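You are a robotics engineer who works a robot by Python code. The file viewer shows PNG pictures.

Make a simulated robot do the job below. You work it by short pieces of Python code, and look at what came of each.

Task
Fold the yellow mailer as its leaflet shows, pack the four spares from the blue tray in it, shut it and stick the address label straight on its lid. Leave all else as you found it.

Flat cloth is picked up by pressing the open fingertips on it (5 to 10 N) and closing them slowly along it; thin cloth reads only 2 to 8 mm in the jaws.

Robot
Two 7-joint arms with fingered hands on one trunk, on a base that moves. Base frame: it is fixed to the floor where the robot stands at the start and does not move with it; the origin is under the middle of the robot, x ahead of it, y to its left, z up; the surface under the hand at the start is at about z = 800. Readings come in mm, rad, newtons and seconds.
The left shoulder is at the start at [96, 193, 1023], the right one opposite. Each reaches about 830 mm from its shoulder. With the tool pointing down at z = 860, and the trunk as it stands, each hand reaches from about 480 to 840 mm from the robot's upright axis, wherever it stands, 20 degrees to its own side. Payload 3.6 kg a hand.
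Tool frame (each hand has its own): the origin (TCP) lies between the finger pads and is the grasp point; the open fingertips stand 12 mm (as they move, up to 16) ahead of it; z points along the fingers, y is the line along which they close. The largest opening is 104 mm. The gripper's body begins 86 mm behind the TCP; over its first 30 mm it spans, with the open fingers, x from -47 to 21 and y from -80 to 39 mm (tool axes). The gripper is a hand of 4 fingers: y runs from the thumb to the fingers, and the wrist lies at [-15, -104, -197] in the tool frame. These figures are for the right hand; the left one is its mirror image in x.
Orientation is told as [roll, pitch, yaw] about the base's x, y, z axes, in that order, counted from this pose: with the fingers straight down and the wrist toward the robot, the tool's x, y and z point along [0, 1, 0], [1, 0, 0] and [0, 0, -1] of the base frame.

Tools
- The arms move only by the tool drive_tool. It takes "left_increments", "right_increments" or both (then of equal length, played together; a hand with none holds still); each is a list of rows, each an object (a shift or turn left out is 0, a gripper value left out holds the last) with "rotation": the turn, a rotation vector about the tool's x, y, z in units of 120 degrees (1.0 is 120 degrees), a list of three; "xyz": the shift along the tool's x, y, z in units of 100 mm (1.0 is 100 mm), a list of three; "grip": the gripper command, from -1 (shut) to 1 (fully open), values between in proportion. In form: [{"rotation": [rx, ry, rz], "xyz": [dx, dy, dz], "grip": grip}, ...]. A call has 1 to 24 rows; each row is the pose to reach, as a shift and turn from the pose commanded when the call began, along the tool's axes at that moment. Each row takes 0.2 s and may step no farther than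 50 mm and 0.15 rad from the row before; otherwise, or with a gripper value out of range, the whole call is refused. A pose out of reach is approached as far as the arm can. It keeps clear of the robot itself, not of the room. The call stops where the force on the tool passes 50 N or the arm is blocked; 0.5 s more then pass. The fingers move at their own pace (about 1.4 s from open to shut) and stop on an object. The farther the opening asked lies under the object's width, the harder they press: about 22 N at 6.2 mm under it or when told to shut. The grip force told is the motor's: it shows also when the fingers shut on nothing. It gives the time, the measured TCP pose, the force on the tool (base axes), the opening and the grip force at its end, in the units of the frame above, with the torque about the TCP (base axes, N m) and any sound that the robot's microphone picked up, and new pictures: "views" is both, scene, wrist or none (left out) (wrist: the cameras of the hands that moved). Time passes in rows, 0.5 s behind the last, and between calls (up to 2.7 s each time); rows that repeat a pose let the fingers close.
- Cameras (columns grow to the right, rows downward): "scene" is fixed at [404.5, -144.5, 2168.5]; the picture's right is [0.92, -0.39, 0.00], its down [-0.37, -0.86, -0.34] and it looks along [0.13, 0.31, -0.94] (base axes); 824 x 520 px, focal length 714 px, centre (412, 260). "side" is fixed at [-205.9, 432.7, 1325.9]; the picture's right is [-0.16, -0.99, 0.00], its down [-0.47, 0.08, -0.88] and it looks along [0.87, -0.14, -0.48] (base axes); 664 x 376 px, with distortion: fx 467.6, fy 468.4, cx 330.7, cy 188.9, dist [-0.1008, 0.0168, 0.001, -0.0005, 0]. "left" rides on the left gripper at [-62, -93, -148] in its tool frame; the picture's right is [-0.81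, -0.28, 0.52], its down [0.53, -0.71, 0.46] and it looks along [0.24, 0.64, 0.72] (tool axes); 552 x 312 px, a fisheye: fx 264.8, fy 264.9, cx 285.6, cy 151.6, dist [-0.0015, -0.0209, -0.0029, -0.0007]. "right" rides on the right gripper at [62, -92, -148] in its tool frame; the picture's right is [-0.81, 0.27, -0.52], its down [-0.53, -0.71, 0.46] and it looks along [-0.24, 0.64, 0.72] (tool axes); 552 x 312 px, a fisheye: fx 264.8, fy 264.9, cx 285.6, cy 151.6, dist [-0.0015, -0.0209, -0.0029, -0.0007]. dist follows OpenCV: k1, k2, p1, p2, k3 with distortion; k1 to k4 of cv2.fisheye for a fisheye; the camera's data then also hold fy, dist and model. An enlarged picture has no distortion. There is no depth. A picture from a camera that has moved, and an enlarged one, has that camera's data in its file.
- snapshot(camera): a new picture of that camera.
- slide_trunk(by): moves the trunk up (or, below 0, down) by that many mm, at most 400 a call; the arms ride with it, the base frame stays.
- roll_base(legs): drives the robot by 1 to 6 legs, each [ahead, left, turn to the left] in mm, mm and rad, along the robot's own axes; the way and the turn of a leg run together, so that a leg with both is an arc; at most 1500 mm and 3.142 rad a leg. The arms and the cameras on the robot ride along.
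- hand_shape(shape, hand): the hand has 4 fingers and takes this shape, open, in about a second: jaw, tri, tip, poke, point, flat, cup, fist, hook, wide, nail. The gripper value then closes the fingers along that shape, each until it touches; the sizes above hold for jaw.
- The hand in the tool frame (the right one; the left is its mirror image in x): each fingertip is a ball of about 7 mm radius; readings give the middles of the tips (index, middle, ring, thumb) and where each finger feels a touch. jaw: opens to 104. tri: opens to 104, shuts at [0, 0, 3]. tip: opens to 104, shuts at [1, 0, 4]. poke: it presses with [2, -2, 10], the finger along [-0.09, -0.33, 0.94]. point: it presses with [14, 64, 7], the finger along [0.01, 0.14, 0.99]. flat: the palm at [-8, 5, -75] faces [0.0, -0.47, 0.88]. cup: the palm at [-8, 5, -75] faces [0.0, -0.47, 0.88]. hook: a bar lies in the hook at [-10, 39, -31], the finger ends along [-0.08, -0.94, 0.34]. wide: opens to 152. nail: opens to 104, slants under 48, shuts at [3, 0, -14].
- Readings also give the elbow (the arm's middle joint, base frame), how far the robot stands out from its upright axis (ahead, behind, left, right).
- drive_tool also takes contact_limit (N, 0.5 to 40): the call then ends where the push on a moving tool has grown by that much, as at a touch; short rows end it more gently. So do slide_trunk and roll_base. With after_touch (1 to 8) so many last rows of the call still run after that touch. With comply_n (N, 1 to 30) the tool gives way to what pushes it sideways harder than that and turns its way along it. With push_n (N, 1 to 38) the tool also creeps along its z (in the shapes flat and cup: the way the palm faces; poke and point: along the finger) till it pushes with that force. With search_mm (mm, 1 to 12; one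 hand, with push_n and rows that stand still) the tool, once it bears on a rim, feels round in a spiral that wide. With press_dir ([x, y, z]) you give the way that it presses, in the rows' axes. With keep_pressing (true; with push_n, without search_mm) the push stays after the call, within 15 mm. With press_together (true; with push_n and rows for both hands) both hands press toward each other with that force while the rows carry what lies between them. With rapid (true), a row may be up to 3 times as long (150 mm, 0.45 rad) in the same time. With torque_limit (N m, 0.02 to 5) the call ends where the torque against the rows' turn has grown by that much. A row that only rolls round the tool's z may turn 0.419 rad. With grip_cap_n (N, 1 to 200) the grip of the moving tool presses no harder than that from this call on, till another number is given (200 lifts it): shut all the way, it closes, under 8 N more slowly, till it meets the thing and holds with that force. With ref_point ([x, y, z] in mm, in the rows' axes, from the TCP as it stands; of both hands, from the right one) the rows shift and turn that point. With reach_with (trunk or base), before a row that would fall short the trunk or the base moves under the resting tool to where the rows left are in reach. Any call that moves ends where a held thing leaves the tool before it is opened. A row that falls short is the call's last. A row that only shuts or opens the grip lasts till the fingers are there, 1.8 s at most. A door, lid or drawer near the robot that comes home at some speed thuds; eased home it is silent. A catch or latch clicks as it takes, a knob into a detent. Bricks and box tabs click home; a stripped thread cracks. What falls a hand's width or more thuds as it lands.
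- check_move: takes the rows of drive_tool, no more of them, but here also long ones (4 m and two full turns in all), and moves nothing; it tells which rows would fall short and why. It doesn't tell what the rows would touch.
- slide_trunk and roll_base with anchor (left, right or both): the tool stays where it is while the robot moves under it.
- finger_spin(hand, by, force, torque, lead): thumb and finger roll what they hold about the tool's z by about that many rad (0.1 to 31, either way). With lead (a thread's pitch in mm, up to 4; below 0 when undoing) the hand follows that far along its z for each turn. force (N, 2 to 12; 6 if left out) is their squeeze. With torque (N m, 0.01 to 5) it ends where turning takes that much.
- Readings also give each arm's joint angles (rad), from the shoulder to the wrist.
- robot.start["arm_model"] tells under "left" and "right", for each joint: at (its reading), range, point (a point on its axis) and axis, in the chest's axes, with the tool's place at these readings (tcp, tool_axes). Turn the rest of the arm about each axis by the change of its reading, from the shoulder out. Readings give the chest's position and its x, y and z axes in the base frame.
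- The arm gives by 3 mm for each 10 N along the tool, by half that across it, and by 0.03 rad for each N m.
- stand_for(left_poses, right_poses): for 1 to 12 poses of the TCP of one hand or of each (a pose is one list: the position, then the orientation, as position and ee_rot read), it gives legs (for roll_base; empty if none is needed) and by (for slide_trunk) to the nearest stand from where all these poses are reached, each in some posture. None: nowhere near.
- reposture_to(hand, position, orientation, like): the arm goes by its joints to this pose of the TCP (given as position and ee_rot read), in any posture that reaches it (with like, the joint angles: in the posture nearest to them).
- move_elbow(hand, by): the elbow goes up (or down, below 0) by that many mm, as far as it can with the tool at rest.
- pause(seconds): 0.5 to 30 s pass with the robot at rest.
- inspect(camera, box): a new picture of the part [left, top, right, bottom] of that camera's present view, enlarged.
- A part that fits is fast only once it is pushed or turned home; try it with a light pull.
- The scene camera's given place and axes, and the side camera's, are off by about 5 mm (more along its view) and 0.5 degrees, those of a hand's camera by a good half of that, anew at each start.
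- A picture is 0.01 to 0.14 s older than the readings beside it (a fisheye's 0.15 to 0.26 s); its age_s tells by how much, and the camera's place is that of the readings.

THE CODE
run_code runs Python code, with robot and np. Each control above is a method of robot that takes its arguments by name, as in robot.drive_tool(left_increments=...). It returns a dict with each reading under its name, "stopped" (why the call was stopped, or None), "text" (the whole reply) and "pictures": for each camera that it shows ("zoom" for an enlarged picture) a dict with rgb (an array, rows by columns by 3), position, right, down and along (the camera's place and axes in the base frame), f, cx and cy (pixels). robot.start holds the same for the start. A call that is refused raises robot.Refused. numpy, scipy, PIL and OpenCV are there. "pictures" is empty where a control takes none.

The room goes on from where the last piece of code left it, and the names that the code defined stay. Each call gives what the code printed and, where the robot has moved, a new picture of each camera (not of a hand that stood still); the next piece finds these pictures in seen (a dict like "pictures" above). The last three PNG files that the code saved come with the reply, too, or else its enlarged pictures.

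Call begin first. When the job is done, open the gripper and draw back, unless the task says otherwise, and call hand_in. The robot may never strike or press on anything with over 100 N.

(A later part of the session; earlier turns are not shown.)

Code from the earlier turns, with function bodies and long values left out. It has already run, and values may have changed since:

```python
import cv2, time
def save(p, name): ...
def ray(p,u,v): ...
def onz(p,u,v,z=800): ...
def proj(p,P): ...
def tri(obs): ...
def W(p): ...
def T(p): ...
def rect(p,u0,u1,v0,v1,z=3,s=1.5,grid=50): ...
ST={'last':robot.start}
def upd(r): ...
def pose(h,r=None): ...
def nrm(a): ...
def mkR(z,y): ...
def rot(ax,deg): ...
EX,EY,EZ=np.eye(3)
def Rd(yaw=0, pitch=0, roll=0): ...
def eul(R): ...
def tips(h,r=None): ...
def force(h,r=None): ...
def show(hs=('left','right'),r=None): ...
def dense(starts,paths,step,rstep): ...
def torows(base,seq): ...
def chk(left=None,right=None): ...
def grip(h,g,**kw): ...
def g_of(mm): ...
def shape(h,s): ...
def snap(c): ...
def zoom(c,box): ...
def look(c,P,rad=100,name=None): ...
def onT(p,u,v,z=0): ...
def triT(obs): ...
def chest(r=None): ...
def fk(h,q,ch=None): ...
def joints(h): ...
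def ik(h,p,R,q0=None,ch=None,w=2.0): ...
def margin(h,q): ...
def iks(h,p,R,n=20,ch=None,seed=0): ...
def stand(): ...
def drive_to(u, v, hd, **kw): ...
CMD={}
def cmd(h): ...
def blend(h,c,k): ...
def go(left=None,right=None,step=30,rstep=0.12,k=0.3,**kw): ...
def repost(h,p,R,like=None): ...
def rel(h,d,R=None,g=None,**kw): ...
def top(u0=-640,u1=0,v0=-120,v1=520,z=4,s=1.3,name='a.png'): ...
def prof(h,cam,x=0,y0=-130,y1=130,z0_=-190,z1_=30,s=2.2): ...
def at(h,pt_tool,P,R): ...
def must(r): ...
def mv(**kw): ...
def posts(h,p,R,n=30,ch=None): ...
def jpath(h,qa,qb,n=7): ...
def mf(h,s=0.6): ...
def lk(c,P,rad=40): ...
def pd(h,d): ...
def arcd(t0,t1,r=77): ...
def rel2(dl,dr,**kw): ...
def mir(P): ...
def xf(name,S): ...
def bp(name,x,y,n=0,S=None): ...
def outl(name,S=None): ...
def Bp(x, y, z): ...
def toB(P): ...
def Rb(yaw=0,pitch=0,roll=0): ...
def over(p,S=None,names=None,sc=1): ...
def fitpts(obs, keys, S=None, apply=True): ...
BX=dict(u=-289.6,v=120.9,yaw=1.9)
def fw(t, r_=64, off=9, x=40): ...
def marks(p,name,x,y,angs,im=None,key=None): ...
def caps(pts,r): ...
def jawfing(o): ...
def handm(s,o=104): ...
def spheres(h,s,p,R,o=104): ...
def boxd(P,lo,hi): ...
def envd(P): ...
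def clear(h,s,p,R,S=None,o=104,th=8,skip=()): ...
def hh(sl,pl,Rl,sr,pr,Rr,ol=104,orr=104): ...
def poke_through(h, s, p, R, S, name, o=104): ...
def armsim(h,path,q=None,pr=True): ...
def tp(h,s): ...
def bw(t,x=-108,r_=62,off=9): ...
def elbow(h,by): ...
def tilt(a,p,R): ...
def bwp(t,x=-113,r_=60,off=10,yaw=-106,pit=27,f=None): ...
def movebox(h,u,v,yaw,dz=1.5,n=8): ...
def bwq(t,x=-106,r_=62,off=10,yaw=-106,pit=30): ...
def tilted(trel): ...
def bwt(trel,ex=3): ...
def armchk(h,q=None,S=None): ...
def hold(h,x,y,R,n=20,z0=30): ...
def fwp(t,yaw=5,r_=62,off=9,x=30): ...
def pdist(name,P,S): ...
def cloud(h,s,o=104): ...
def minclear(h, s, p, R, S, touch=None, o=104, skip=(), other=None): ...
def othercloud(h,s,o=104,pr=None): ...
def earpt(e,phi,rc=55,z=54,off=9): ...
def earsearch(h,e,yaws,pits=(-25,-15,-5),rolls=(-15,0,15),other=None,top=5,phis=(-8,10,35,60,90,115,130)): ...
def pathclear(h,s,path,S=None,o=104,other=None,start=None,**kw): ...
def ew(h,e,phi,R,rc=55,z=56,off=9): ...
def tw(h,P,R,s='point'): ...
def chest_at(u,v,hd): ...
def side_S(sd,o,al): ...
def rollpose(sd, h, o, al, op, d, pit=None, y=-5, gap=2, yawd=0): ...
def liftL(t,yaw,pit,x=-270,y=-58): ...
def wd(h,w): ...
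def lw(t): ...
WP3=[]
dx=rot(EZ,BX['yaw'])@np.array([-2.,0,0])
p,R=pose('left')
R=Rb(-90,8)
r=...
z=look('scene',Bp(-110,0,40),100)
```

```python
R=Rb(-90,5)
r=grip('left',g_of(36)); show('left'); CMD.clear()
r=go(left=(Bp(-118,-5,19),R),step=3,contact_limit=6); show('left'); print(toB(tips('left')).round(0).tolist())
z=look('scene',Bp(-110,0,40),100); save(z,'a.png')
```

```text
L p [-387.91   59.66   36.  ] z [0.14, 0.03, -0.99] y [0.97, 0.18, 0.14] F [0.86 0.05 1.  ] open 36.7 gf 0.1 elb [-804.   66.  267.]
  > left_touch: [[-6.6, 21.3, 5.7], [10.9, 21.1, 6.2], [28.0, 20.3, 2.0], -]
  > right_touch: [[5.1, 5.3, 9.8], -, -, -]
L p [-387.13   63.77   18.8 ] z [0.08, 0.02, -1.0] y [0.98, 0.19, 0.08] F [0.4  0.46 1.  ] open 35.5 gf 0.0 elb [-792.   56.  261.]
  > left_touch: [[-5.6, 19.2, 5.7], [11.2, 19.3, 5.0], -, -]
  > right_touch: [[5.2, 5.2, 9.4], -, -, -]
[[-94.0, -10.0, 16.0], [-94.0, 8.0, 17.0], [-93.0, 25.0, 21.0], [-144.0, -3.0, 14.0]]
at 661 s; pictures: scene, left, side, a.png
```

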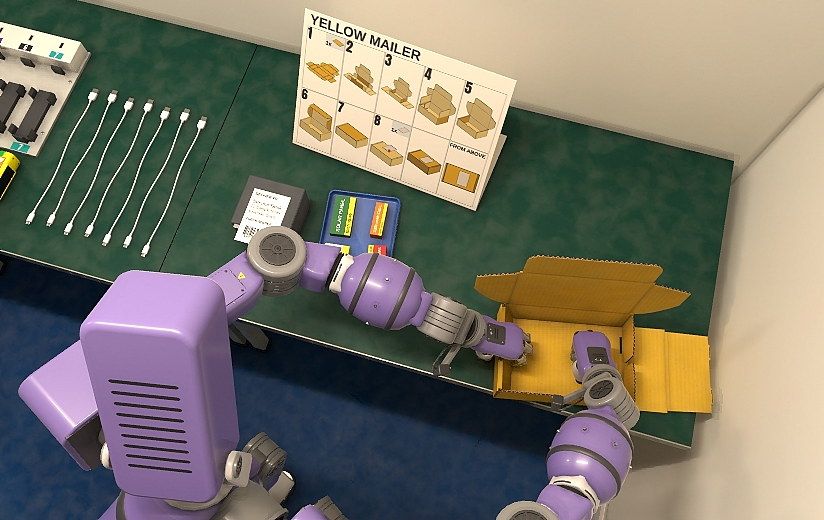

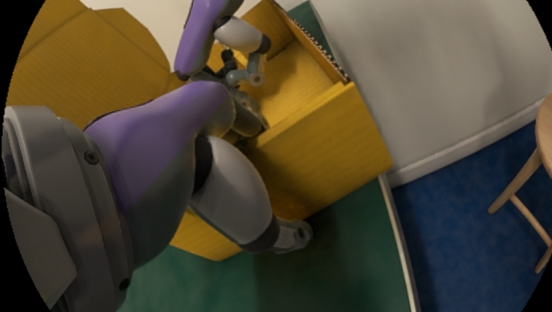

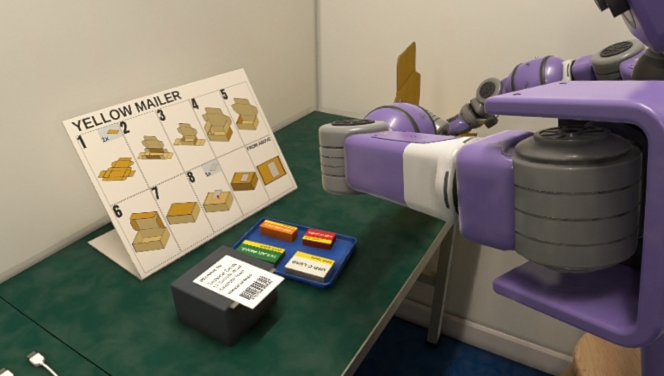

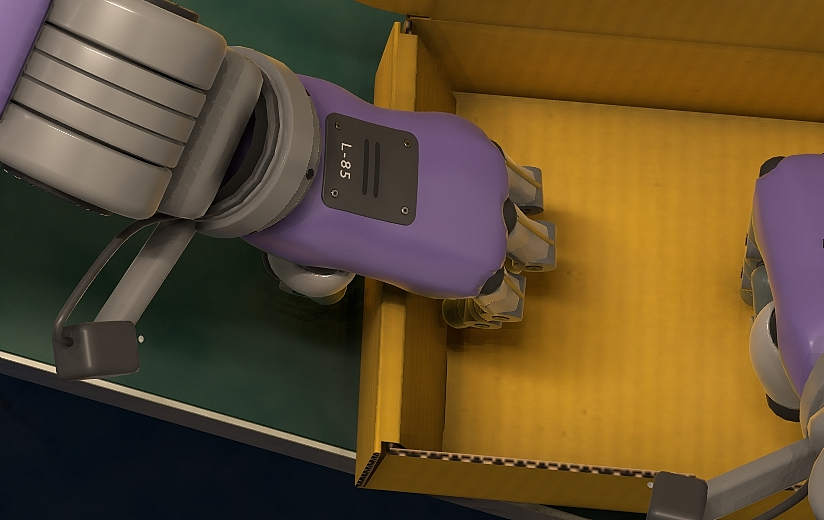

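```python
p=cmd('left')[0]
r=go(left=[(p,R,-1)]*1); show('left'); print(toB(tips('left')).round(0).tolist()); print([l for l in r['text'].split('\n') if 'left' not in l and 'right' not in l])
print(mf('left'),ST['last']['left_opening'],force('right'))
z=look('scene',Bp(-110,0,40),100); save(z,'a.png')
```

```text
L p [-387.13   63.77   19.3 ] z [0.08, 0.02, -1.0] y [0.98, 0.19, 0.09] F [1.58 0.12 0.1 ] open 31.6 gf 0.0 elb [-792.   56.  261.]
  > left_touch: [-, -, [28.2, 18.2, 2.3], [-0.4, -11.0, 2.9]]
  > right_touch: [[4.8, 5.2, 9.8], -, -, -]
[[-94.0, -9.0, 18.0], [-93.0, 8.0, 18.0], [-96.0, 25.0, 20.0], [-137.0, -3.0, 15.0]]
['t: 661.3', 'robot x, y, heading: [84.3, -13.5, 0.408]', 'stands out: [716.0, 267.0, 260.0, 469.0]', 'chest position: [136.4, 9.7, 1153.4]', 'chest axes: [[0.7971, 0.3428, -0.4972], [-0.3953, 0.9185, -0.0005], [0.4565, 0.1969, 0.8676]]', 'stops so far: 1']
[-4.04 -0.58  0.6 ] 29.0 [ 0.91 -3.65 23.4 ]
at 663 s; pictures: scene, left, side, a.png
```

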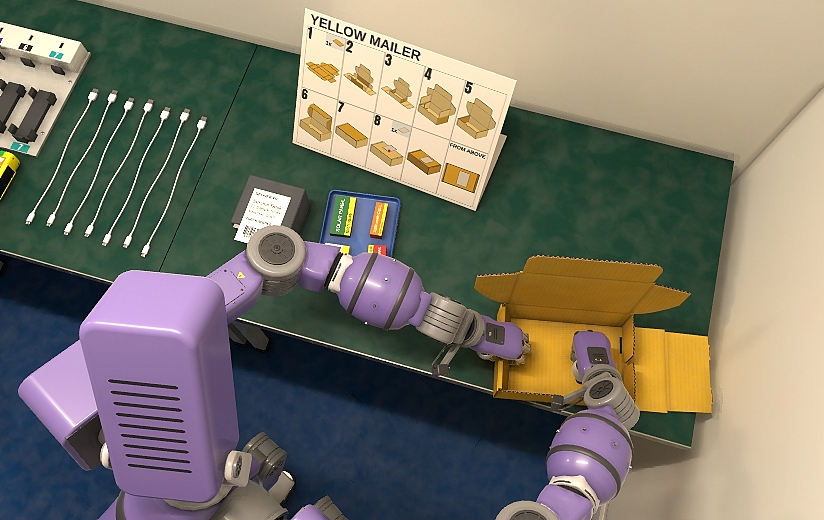

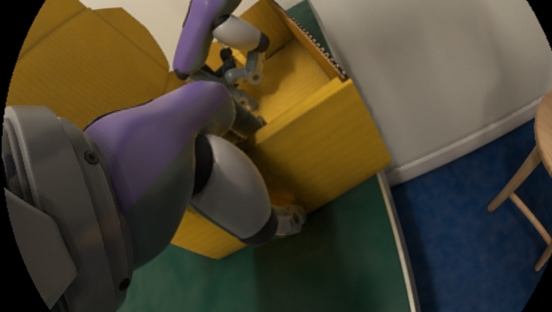

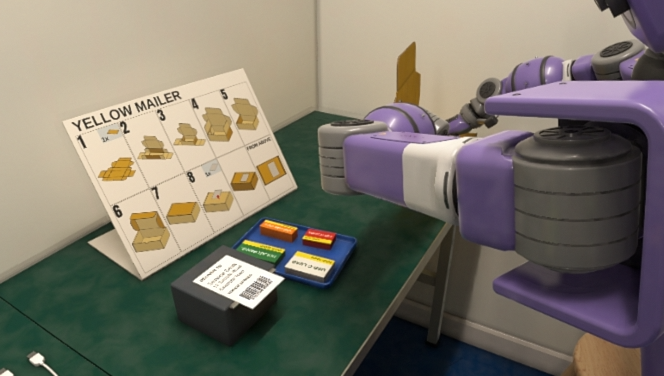

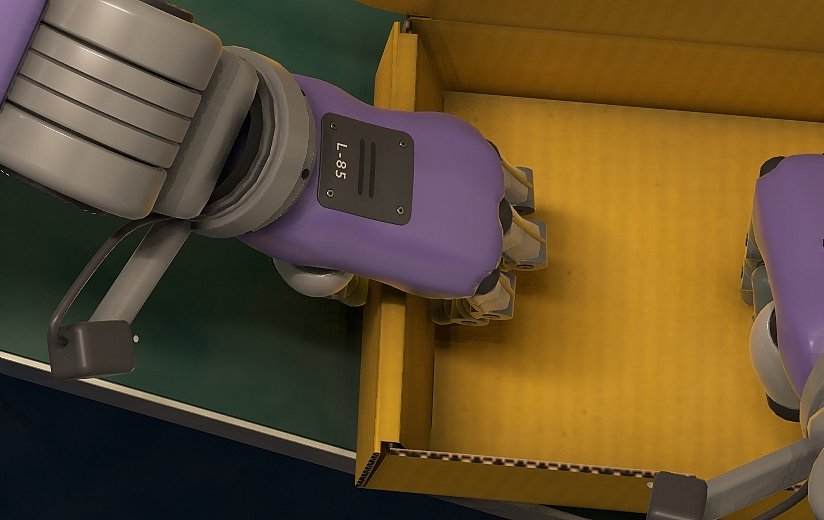

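```python
r=grip('left',-1); show('left'); print(toB(tips('left')).round(0).tolist()); print([l for l in r['text'].split('\n') if 'left' not in l and 'right' not in l])
print(mf('left',1.5),ST['last']['left_opening'],ST['last']['left_gripper_force'],force('right')); show('left')
z=look('scene',Bp(-110,0,40),100); save(z,'a.png')
```

```text
L p [-389.67   63.25   17.9 ] z [0.08, 0.01, -1.0] y [0.98, 0.19, 0.08] F [-3.68 -0.55 -0.4 ] open 24.8 gf 21.6 elb [-791.   60.  259.]
  > left_touch: [[-6.3, 15.9, 2.6], [11.3, 15.8, 3.9], [27.8, 15.3, 0.2], [0.4, -8.4, 1.7]]
  > right_touch: [[5.1, 5.8, 10.4], -, -, -]
[[-101.0, -9.0, 16.0], [-100.0, 8.0, 18.0], [-100.0, 25.0, 20.0], [-136.0, -3.0, 15.0]]
['t: 663.0', 'robot x, y, heading: [84.3, -13.5, 0.408]', 'stands out: [716.0, 267.0, 260.0, 469.0]', 'chest position: [136.0, 9.9, 1153.4]', 'chest axes: [[0.7972, 0.3427, -0.497], [-0.3953, 0.9185, -0.0008], [0.4563, 0.1971, 0.8677]]', 'stops so far: 1']
[-4.22 -0.99 -0.2 ] 24.7 21.4 [ 0.46 -3.88 23.5 ]
L p [-389.89   63.2    17.8 ] z [0.08, 0.02, -1.0] y [0.98, 0.19, 0.08] F [-4.22 -0.99 -0.2 ] open 24.7 gf 21.4 elb [-791.   60.  259.]
  > left_touch: [[-5.5, 15.4, 4.4], [10.0, 14.9, 3.0], [28.4, 15.0, -0.4], [-0.2, -9.1, 1.6]]
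  > right_touch: [[5.2, 5.5, 9.8], -, -, -]
at 664 s; pictures: scene, side, a.png
```

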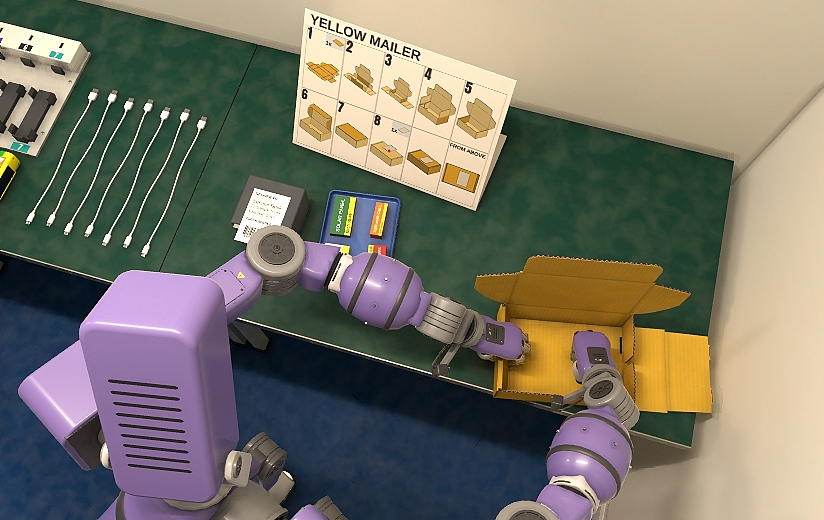

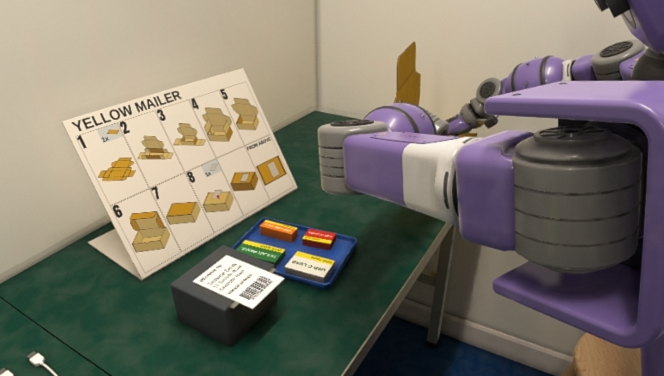

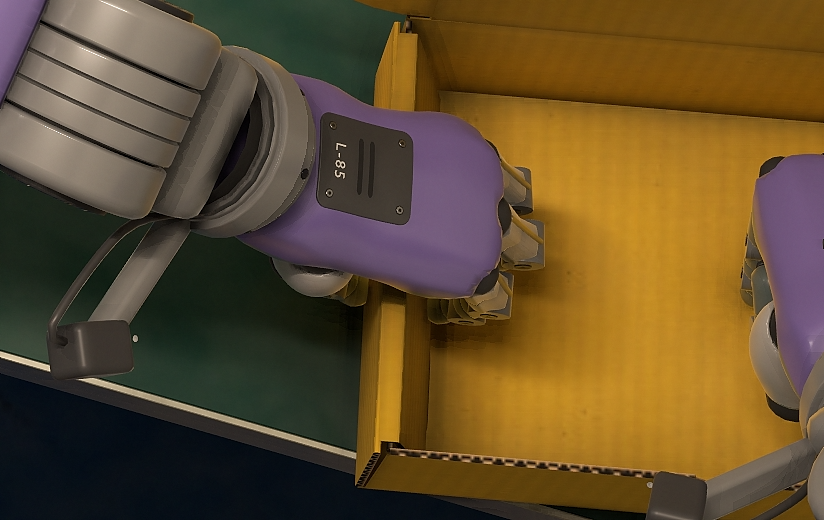

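```python
for nm,(a,b,zz) in {'inner bottom front':(427,450,4),'inner bottom back':(440,92,4),'outer bottom front':(357,486,0),'top outer front':(381,442,82),'top inner front':(400,442,82),'top outer back':(400,33,82),'top inner back':(417,35,82)}.items():
    print(nm,toB(onT(z,a,b,zz)).round(1))
z2=look('scene',Bp(-115,-55,30),40); save(z2,'a.png')
z3=look('scene',Bp(115,35,10),45); save(z3,'b.png')
```

```text
inner bottom front [-98.3 -64.5   4. ]
inner bottom back [-99.2  77.1   4. ]
outer bottom front [-123.9  -79.8    0. ]
top outer front [-124.1  -77.1   82. ]
top inner front [-117.3  -76.5   82. ]
top outer back [-124.2   76.5   82. ]
top inner back [-117.8   76.3   82. ]
at 664 s; pictures: a.png, b.png
```

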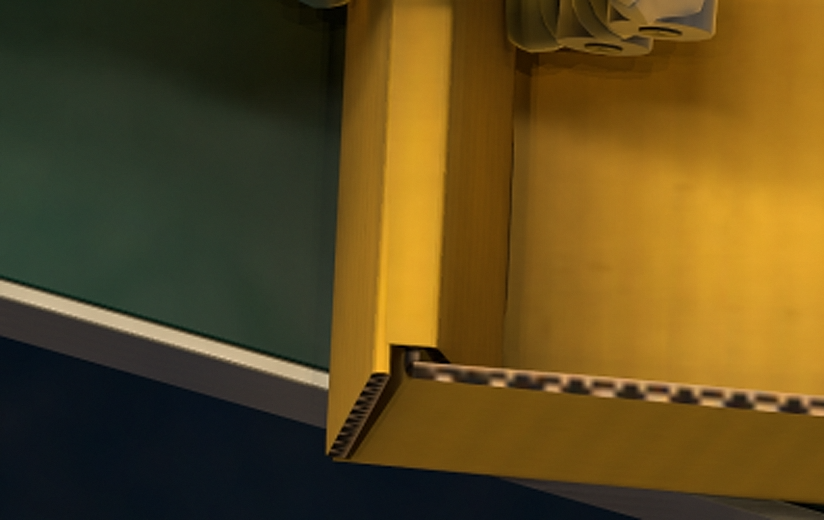

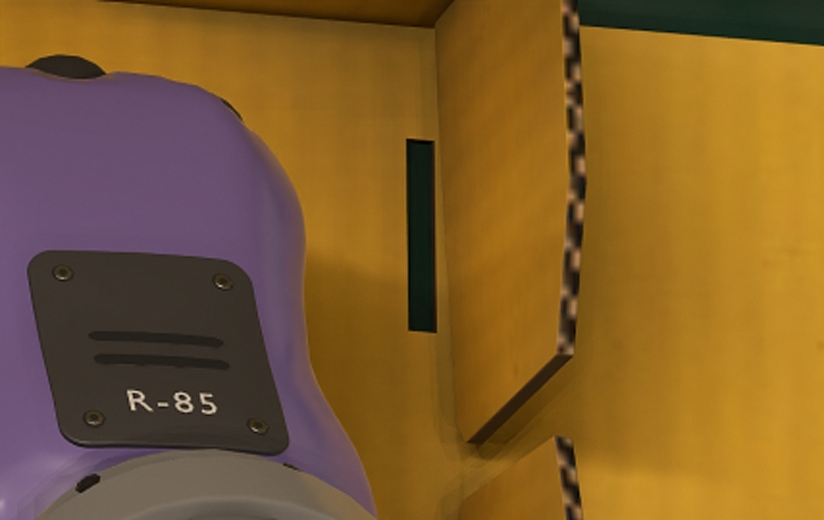

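```python
CMD.clear(); p0=pose('left')[0]; ex=rot(EZ,BX['yaw'])@EX
for i in range(1,6):
    r=go(left=(p0-ex*0.9*i+[0,0,0.3*i],Rb(-90,5+2*i),-1),contact_limit=15); show('left'); print('   R',force('right'),pose('right')[0], toB(tips('left')).round(0).tolist())
    if r['stopped'] or r['left_opening']<15: break
z=look('scene',Bp(-110,0,40),100); save(z,'a.png')
```

```text
L p [-390.18   62.45   17.6 ] z [0.11, 0.02, -0.99] y [0.98, 0.19, 0.12] F [-4.31 -1.2   0.8 ] open 24.2 gf 22.0 elb [-801.   63.  257.]
  > left_touch: [[-5.9, 15.1, 3.4], [10.6, 14.7, 2.6], [27.8, 15.1, -0.4], [-0.2, -6.7, 2.0]]
  > right_touch: [[4.5, 5.5, 10.2], -, -, -]
   R [-0.63 -2.71 24.3 ] [-250.4   102.12   11.4 ] [[-103.0, -10.0, 17.0], [-102.0, 7.0, 17.0], [-103.0, 24.0, 20.0], [-134.0, -3.0, 14.0]]
L p [-391.68   62.39   17.6 ] z [0.15, 0.03, -0.99] y [0.97, 0.19, 0.15] F [-5.1  -2.61 -0.8 ] open 23.2 gf 22.2 elb [-808.   62.  256.]
  > left_touch: [[-6.2, 13.7, 3.2], [10.7, 13.9, 2.8], [27.8, 13.3, -0.8], [0.3, -6.5, 2.2]]
  > right_touch: [[4.7, 5.0, 10.1], -, -, -]
   R [ 0.09 -4.06 24.  ] [-250.4   102.12   11.4 ] [[-105.0, -9.0, 18.0], [-103.0, 7.0, 18.0], [-104.0, 25.0, 21.0], [-137.0, -4.0, 14.0]]
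L p [-393.09   62.53   17.8 ] z [0.18, 0.04, -0.98] y [0.96, 0.18, 0.19] F [-3.75 -2.67  0.3 ] open 23.2 gf 22.3 elb [-816.   65.  251.]
  > left_touch: [[-6.6, 14.0, 3.1], [10.9, 13.7, 2.8], [26.7, 14.1, -0.9], [0.0, -5.9, 1.5]]
  > right_touch: [[5.2, 4.5, 9.9], -, -, -]
   R [-0.27 -3.31 24.6 ] [-250.4   102.12   11.4 ] [[-106.0, -9.0, 19.0], [-105.0, 7.0, 19.0], [-107.0, 24.0, 22.0], [-136.0, -3.0, 15.0]]
L p [-392.51   62.61   17.5 ] z [0.22, 0.05, -0.98] y [0.96, 0.18, 0.22] F [-5.31  0.18 -0.6 ] open 22.0 gf 22.3 elb [-816.   66.  247.]
  > left_touch: [[-6.1, 12.8, 2.4], [11.2, 12.5, 2.0], [26.2, 13.8, -0.2], [0.1, -5.0, 2.2]]
  > right_touch: [[5.0, 4.5, 10.0], -, -, -]
   R [-0.06 -4.05 24.3 ] [-250.4   102.12   11.4 ] [[-106.0, -9.0, 19.0], [-105.0, 7.0, 19.0], [-106.0, 24.0, 23.0], [-134.0, -3.0, 14.0]]
L p [-395.63   62.01   16.8 ] z [0.25, 0.05, -0.97] y [0.95, 0.18, 0.25] F [-4.22 -0.99  0.2 ] open 19.7 gf 22.2 elb [-828.   64.  242.]
  > left_touch: [[-6.0, 12.4, 2.4], [10.8, 12.9, 1.3], [27.1, 11.9, -0.8], [0.0, -4.0, 2.2]]
  > right_touch: [[5.2, 5.3, 11.0], -, -, -]
   R [ 0.49 -2.18 24.6 ] [-250.26  102.11   11.4 ] [[-112.0, -9.0, 17.0], [-110.0, 8.0, 19.0], [-112.0, 24.0, 22.0], [-136.0, -3.0, 13.0]]
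at 668 s; pictures: scene, left, side, a.png
```

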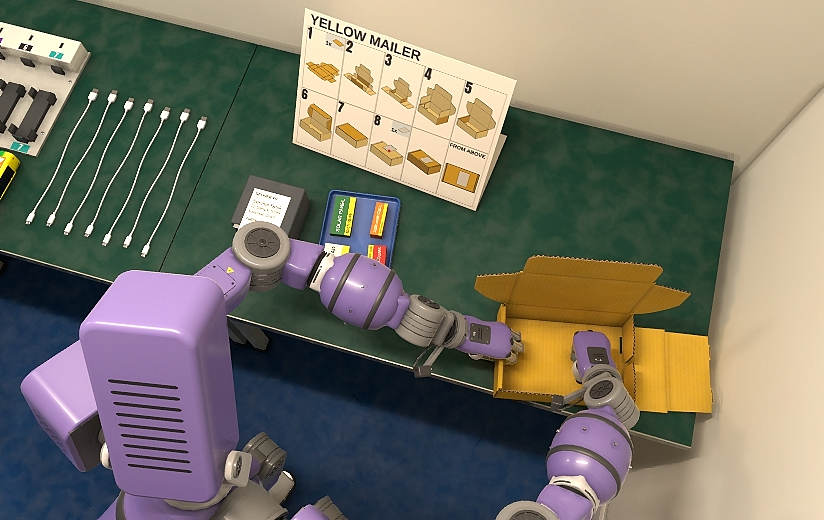

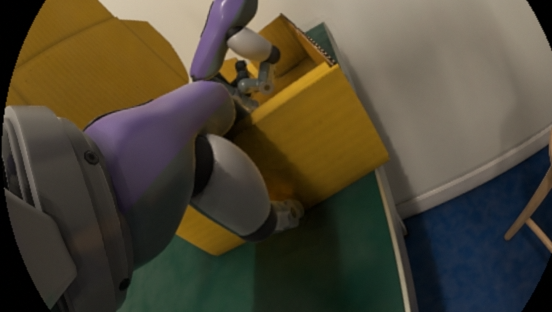

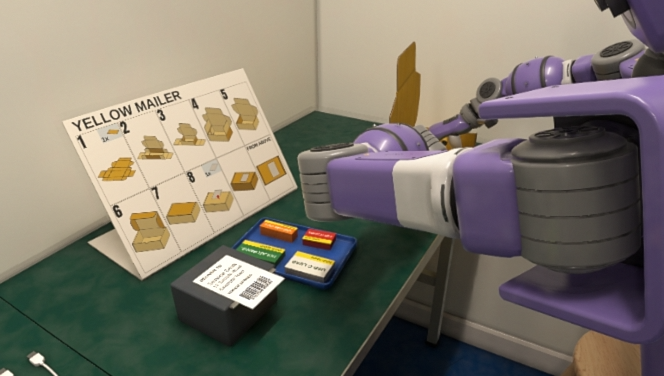

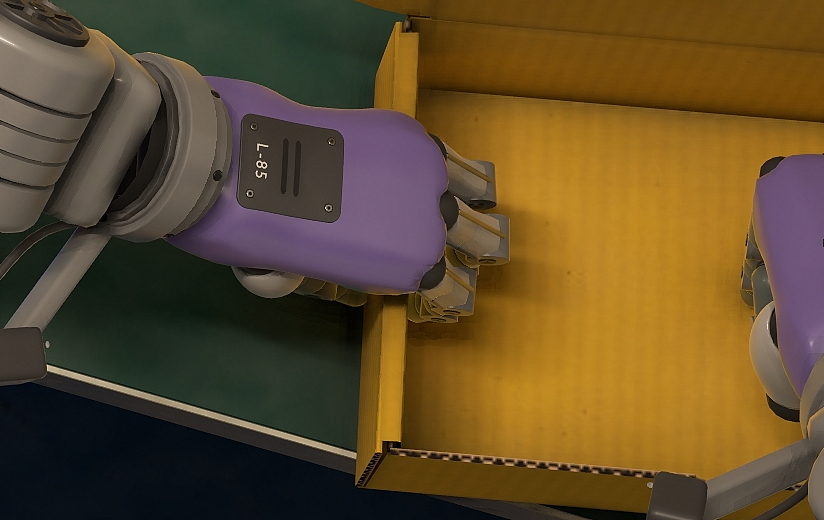

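```python
for i in range(6,11):
    r=go(left=(p0-ex*(4.5+1.0*(i-5))+[0,0,0.3*i],Rb(-90,15+0.6*(i-5)),-1),contact_limit=15); show('left'); print('   R',force('right'),pose('right')[0], toB(tips('left')).round(0).tolist())
    if r['stopped'] or 'click' in r['text']: break
z=look('scene',Bp(-110,0,40),100); save(z,'a.png')
```

```text
L p [-396.     61.83   16.8 ] z [0.26, 0.06, -0.97] y [0.95, 0.18, 0.26] F [-4.27  0.65 -0.2 ] open 18.9 gf 21.9 elb [-828.   66.  234.]
  > left_touch: [[-6.1, 10.7, 2.0], [10.4, 11.0, 0.2], [26.7, 12.7, -1.8], [0.8, -3.9, 1.8]]
  > right_touch: [[5.3, 5.0, 10.4], -, -, -]
   R [ 0.21 -3.57 24.8 ] [-250.24  102.25   11.4 ] [[-113.0, -9.0, 17.0], [-111.0, 8.0, 20.0], [-112.0, 24.0, 22.0], [-136.0, -3.0, 14.0]]
L p [-394.79   61.14   19.1 ] z [0.27, 0.05, -0.96] y [0.94, 0.19, 0.27] F [-2.6  -2.51  0.4 ] open 15.7 gf 21.9 elb [-830.   67.  233.]
  > left_touch: [[-6.1, 10.4, 2.0], [11.1, 9.6, 0.8], [27.1, 12.0, -1.1], [-0.2, -2.9, 2.4]]
  > right_touch: [[5.1, 4.5, 10.2], -, -, -]
   R [-0.27 -4.09 23.5 ] [-250.32  102.19   11.4 ] [[-113.0, -10.0, 21.0], [-111.0, 6.0, 21.0], [-112.0, 23.0, 23.0], [-135.0, -4.0, 16.0]]
L p [-395.98   63.39   19.3 ] z [0.27, 0.05, -0.96] y [0.94, 0.19, 0.27] F [-2.64 -1.51 -3.8 ] open 14.5 gf 22.0 elb [-833.   66.  235.]
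  > left_touch: [[-5.6, 8.2, 1.2], [10.4, 7.8, 1.1], [28.0, 9.6, -1.8], [-0.5, -2.4, 3.4]]
  > right_touch: [[4.7, 4.7, 9.9], -, -, -]
   R [-0.94 -5.02 25.3 ] [-250.37  102.41   11.4 ] [[-115.0, -6.0, 21.0], [-114.0, 10.0, 21.0], [-115.0, 24.0, 24.0], [-135.0, -2.0, 15.0]]
L p [-394.01   62.55   19.9 ] z [0.28, 0.06, -0.96] y [0.94, 0.18, 0.28] F [ 0.39 -0.32 -2.4 ] open 11.1 gf 21.3 elb [-836.   67.  232.]
  > left_touch: [[-8.6, 24.2, -55.4], [11.3, 7.1, 1.3], [27.0, 8.3, -1.8], [0.2, -2.5, 3.7]]
  > right_touch: [[4.5, 5.3, 9.7], -, -, -]
   R [-1.39 -4.62 24.9 ] [-250.43  102.48   11.3 ] [[-115.0, -9.0, 22.0], [-113.0, 8.0, 20.0], [-114.0, 23.0, 24.0], [-133.0, -3.0, 16.0]]
L p [-394.02   62.41   20.1 ] z [0.29, 0.05, -0.96] y [0.94, 0.19, 0.29] F [ 7.07  1.77 -2.8 ] open 10.6 gf 22.1 elb [-839.   67.  232.]
  > left_touch: [[-8.6, 24.4, -56.0], [11.2, 6.8, 0.6], [27.4, 7.5, -1.6], [0.2, -2.3, 3.4]]
  > right_touch: [[5.0, 5.0, 9.7], -, -, -]
   R [-1.56 -4.89 24.5 ] [-250.5   102.56   11.3 ] [[-114.0, -9.0, 21.0], [-113.0, 8.0, 21.0], [-114.0, 23.0, 24.0], [-133.0, -3.0, 16.0]]
at 672 s; pictures: scene, left, side, a.png
```

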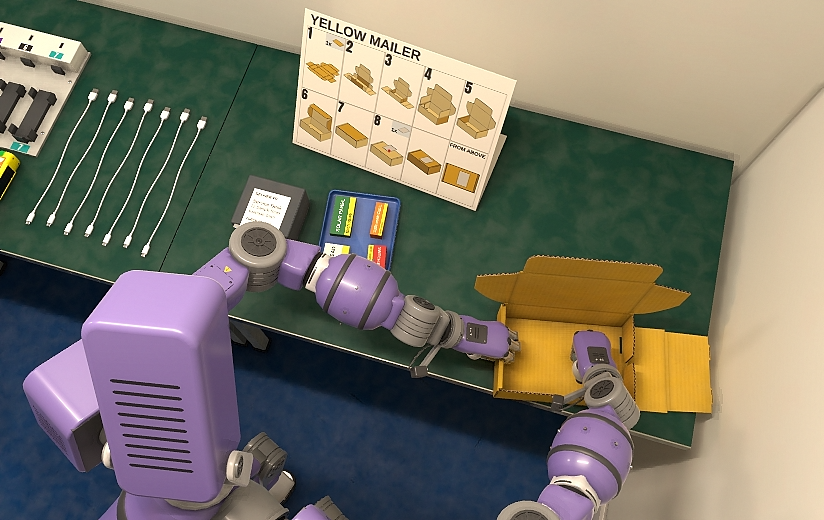

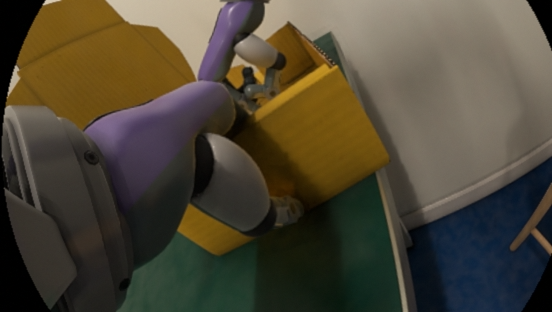

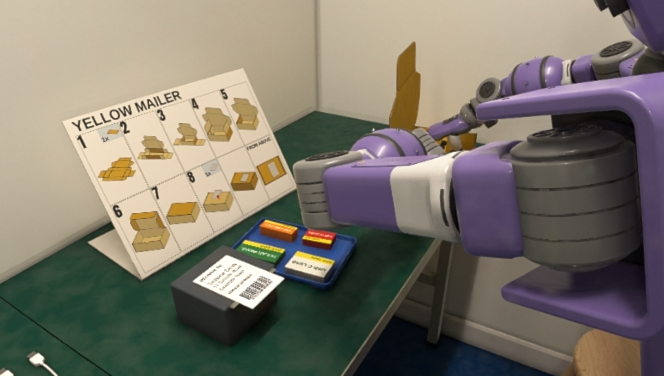

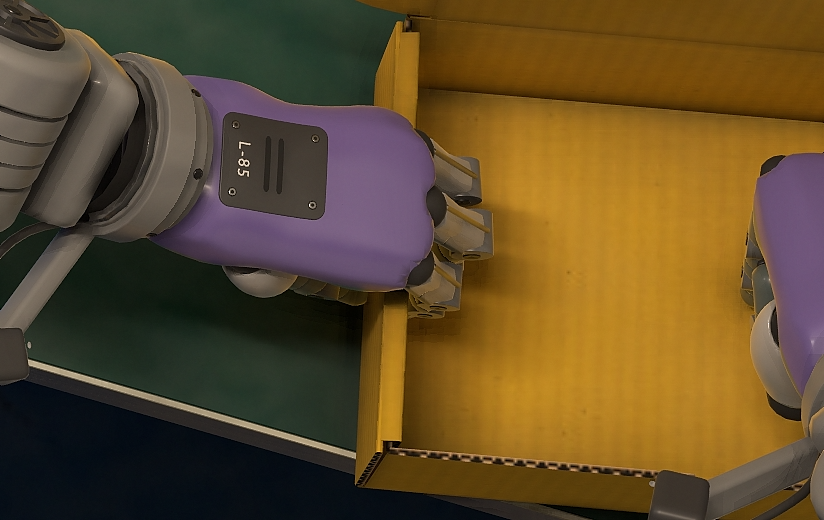

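```python
def snd(r): 
    o=[l for l in r['text'].split('\n') if not l.startswith(('left','right','t:','trunk','robot x','stands','chest','stops so'))]
    if o: print('   TXT',o)
print(toB(pose('left')[0]))
CMD.clear(); p1=pose('left')[0]
for i,pt in enumerate((14,10,6,3)):
    r=go(left=(p1+ex*0.4*(i+1)+[0,0,-0.6*(i+1)],Rb(-90,pt),-1),contact_limit=15); show('left'); snd(r); print('   R',force('right'),pose('right')[0], toB(tips('left')).round(0).tolist())
    if r['stopped'] or 'click' in r['text']: break
z=look('scene',Bp(-110,0,40),100); save(z,'a.png')
```

```text
[-126.16   -3.02   20.1 ]
L p [-396.24   60.86   20.3 ] z [0.25, 0.05, -0.97] y [0.95, 0.18, 0.26] F [ 3.71  0.83 -3.1 ] open 8.8 gf 22.0 elb [-828.   70.  238.]
  > left_touch: [[-5.6, 7.3, 2.8], [10.9, 7.1, 2.3], [27.1, 8.5, -2.2], [0.0, -2.2, 4.2]]
  > right_touch: [[5.2, 5.1, 9.9], -, -, -]
   R [-1.5  -4.97 23.8 ] [-250.48  102.7    11.3 ] [[-115.0, -11.0, 21.0], [-115.0, 6.0, 21.0], [-115.0, 23.0, 24.0], [-135.0, -3.0, 16.0]]
L p [-395.74   60.88   20.2 ] z [0.19, 0.04, -0.98] y [0.96, 0.18, 0.2] F [-1.98 -0.58 -0.7 ] open 8.7 gf 21.8 elb [-819.   67.  256.]
  > left_touch: [[-5.8, 8.9, 1.1], [11.1, 8.3, 1.6], [27.2, 7.8, -1.6], [-0.1, -2.1, 3.6]]
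  > right_touch: [[5.3, 5.5, 10.2], -, -, -]
   R [-0.05 -3.26 22.6 ] [-250.43  102.48   11.4 ] [[-116.0, -11.0, 19.0], [-115.0, 7.0, 20.0], [-115.0, 23.0, 24.0], [-134.0, -3.0, 17.0]]
L p [-395.59   61.65   19.3 ] z [0.12, 0.03, -0.99] y [0.97, 0.18, 0.13] F [-3.19  0.11  0.7 ] open 8.7 gf 21.9 elb [-803.   67.  262.]
  > left_touch: [[-6.7, 5.9, 2.7], [10.5, 6.5, 2.1], [27.1, 7.7, -1.7], [-0.4, -1.5, 3.2]]
  > right_touch: [[4.8, 4.9, 9.8], -, -, -]
   R [-0.05 -3.26 23.7 ] [-250.43  102.48   11.4 ] [[-116.0, -10.0, 17.0], [-114.0, 8.0, 18.0], [-115.0, 24.0, 22.0], [-134.0, -3.0, 16.0]]
L p [-395.14   61.89   19.3 ] z [0.07, 0.01, -1.0] y [0.98, 0.19, 0.07] F [-2.42 -1.46  0.  ] open 8.7 gf 21.9 elb [-797.   61.  270.]
  > left_touch: [[-6.3, 7.1, 2.8], [10.9, 6.6, 1.9], [25.8, 7.1, -0.8], [-0.5, -1.8, 2.9]]
  > right_touch: [[4.9, 5.5, 10.4], -, -, -]
   R [-0.17 -3.75 23.6 ] [-250.45  102.34   11.4 ] [[-117.0, -10.0, 16.0], [-115.0, 7.0, 19.0], [-115.0, 24.0, 21.0], [-134.0, -3.0, 17.0]]
at 675 s; pictures: scene, left, side, a.png
```

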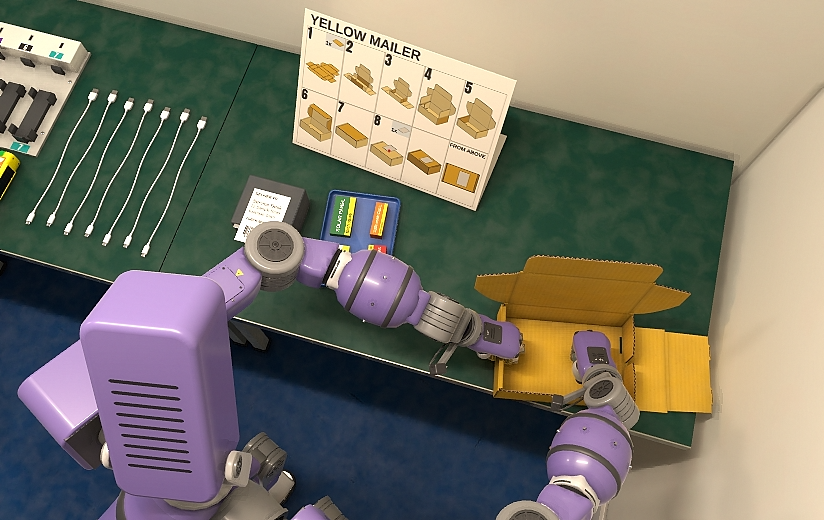

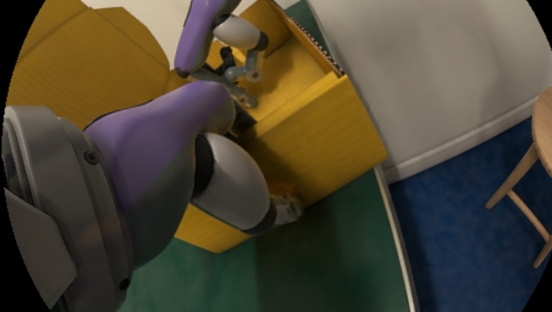

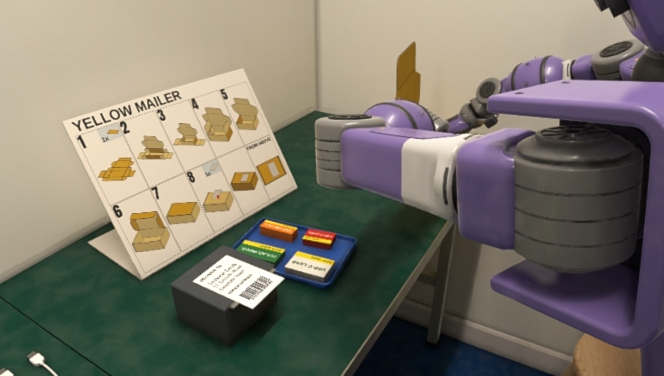

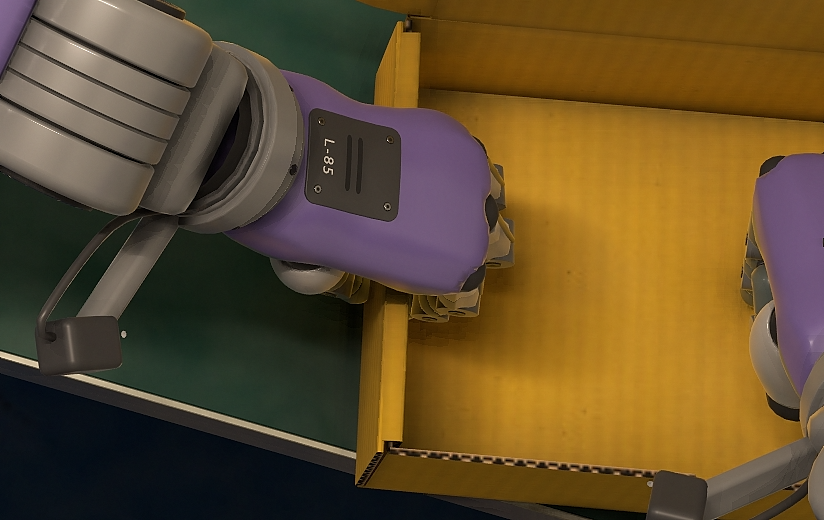

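```python
r=grip('left',g_of(45)); show('left'); snd(r); CMD.clear()
print(mf('left',1.0)); show('left'); snd(ST['last'])
z=look('right',Bp(-117,42,10),35); save(z,'a.png')
z=look('right',Bp(-117,-20,45),80); save(z,'b.png')
z=look('scene',Bp(-115,-55,40),45); save(z,'c.png')
```

```text
L p [-395.16   62.39   18.7 ] z [0.07, 0.01, -1.0] y [0.98, 0.19, 0.07] F [-0.53 -0.3  -0.1 ] open 45.0 gf 0.0 elb [-794.   62.  270.]
  > right_touch: [[4.2, 4.7, 9.8], -, -, -]
[-0.2   0.09  0.6 ]
L p [-395.23   62.46   18.7 ] z [0.07, 0.01, -1.0] y [0.98, 0.19, 0.07] F [-0.2   0.09  0.6 ] open 45.0 gf 0.0 elb [-795.   64.  270.]
  > right_touch: [[5.8, 4.6, 9.2], -, -, -]
at 678 s; pictures: scene, left, side, a.png, b.png, c.png
```

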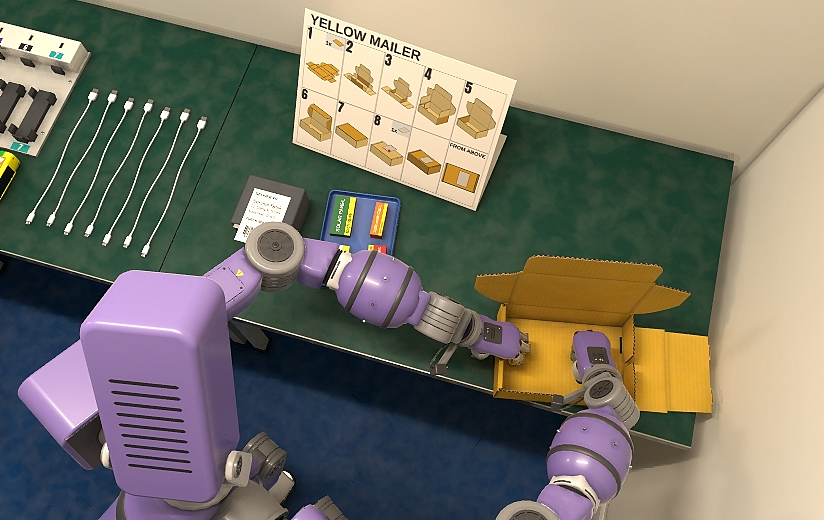

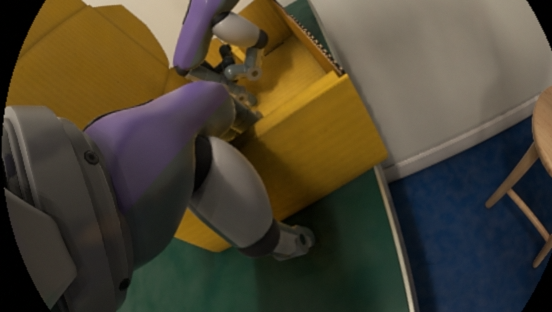

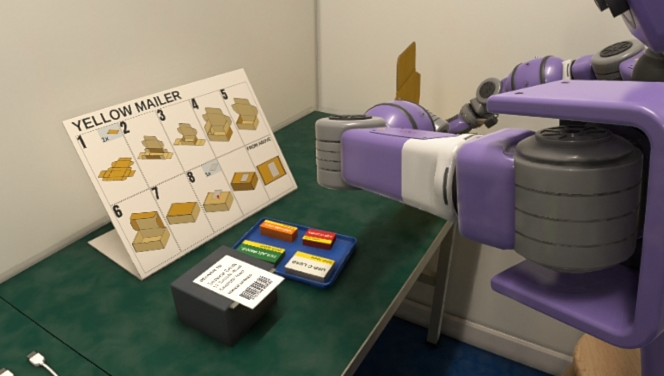

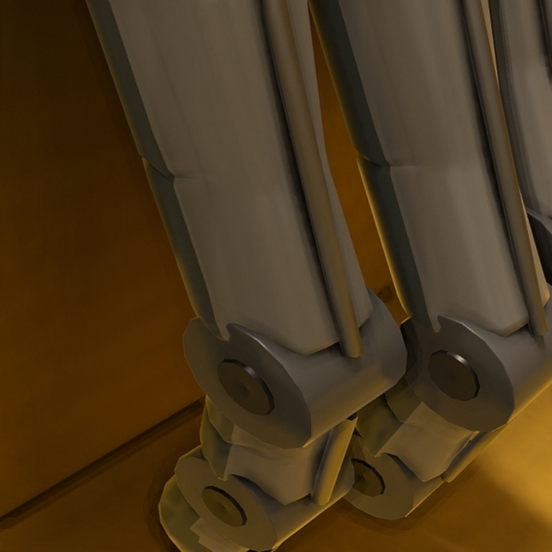

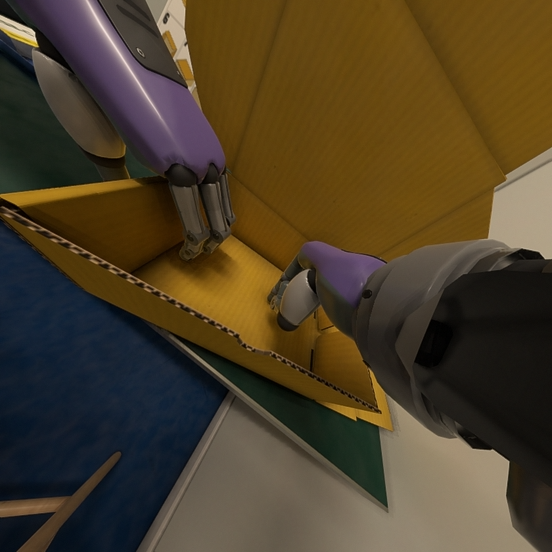

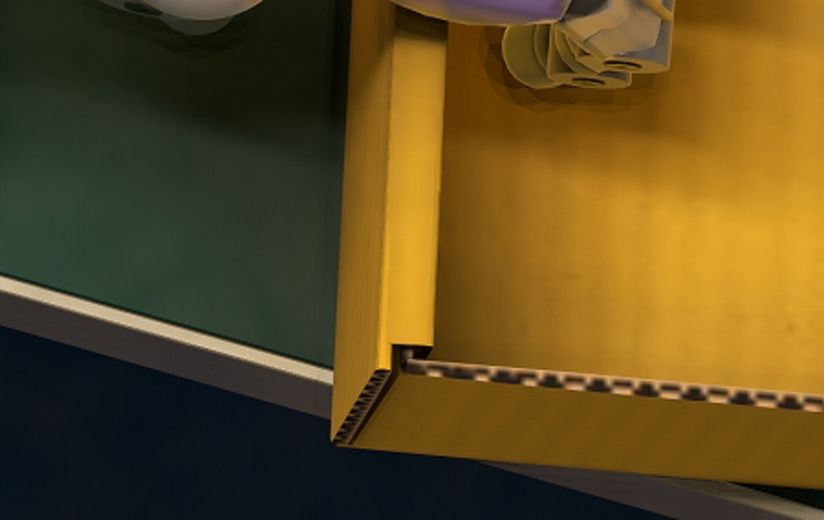

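```python
r=rel('left',[0,0,95],contact_limit=4,step=20); show('left'); snd(r)
z=look('right',Bp(-117,42,8),28); save(z,'a.png')
z=look('right',Bp(-117,0,45),75); save(z,'b.png')
z=look('left',Bp(-120,-78,70),30); save(z,'c.png')
```

```text
L p [-394.84   62.78  116.3 ] z [0.07, 0.01, -1.0] y [0.98, 0.19, 0.07] F [-0.59 -0.22 -0.1 ] open 45.0 gf 0.1 elb [-801.   74.  324.]
  > right_touch: [[5.9, 5.1, 10.1], -, -, -]
at 682 s; pictures: scene, left, side, a.png, b.png, c.png
```

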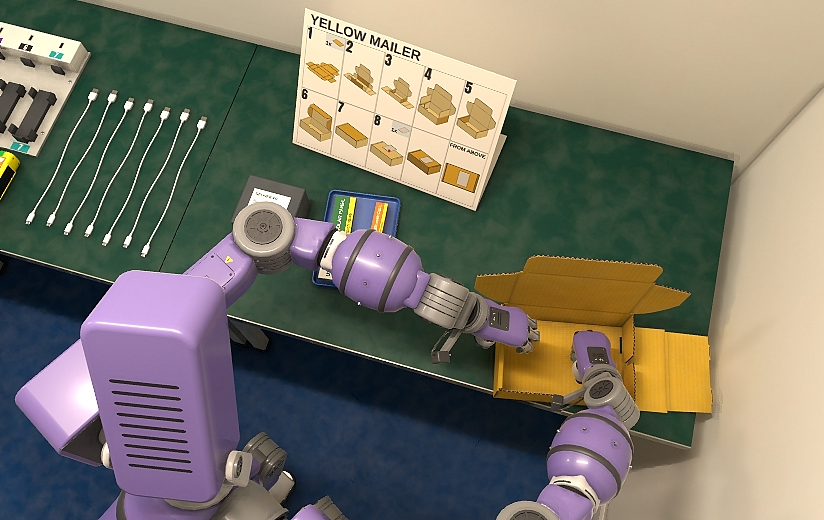

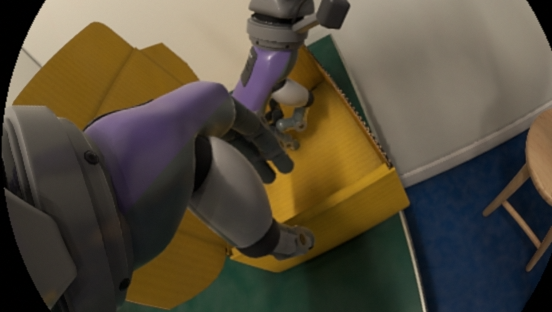

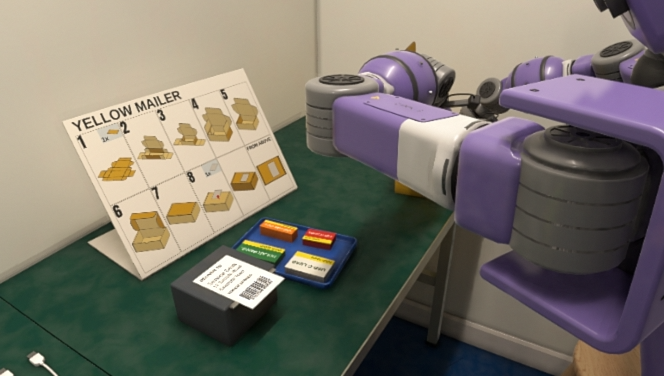

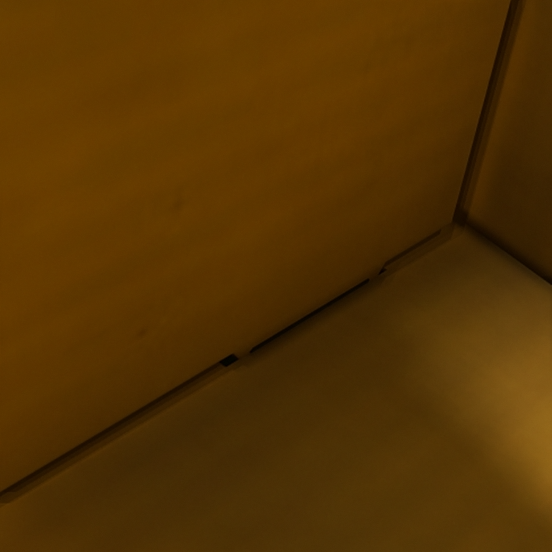

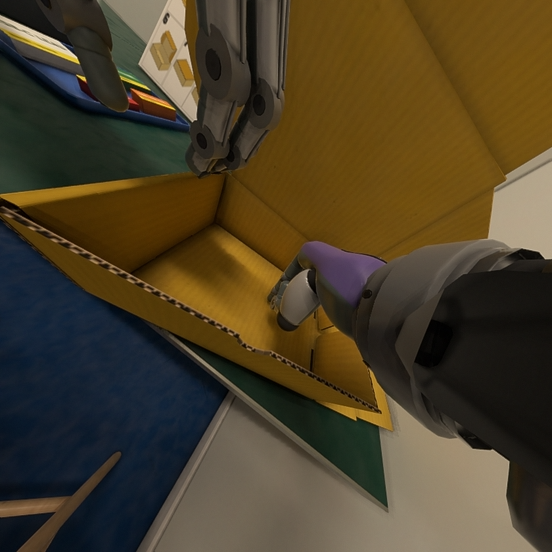

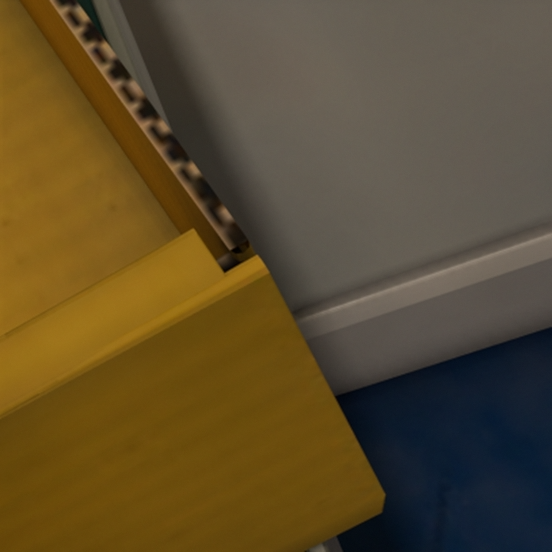

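```python
z=look('right',Bp(-117,45,5),16); im=z['rgb'].astype(float); im=np.clip((im/ im.max())**0.6*255,0,255).astype(np.uint8); save(im,'a.png')
z=look('scene',pose('left')[0],70); im=z['rgb'].copy()
for q in proj(z,W(tips('left'))): cv2.circle(im,(int(q[0]),int(q[1])),int(7*z['f']/np.linalg.norm(W(pose('left')[0])-z['position'])),(255,0,0),1)
save(im,'b.png')
```

```text
at 682 s; pictures: a.png, b.png
```

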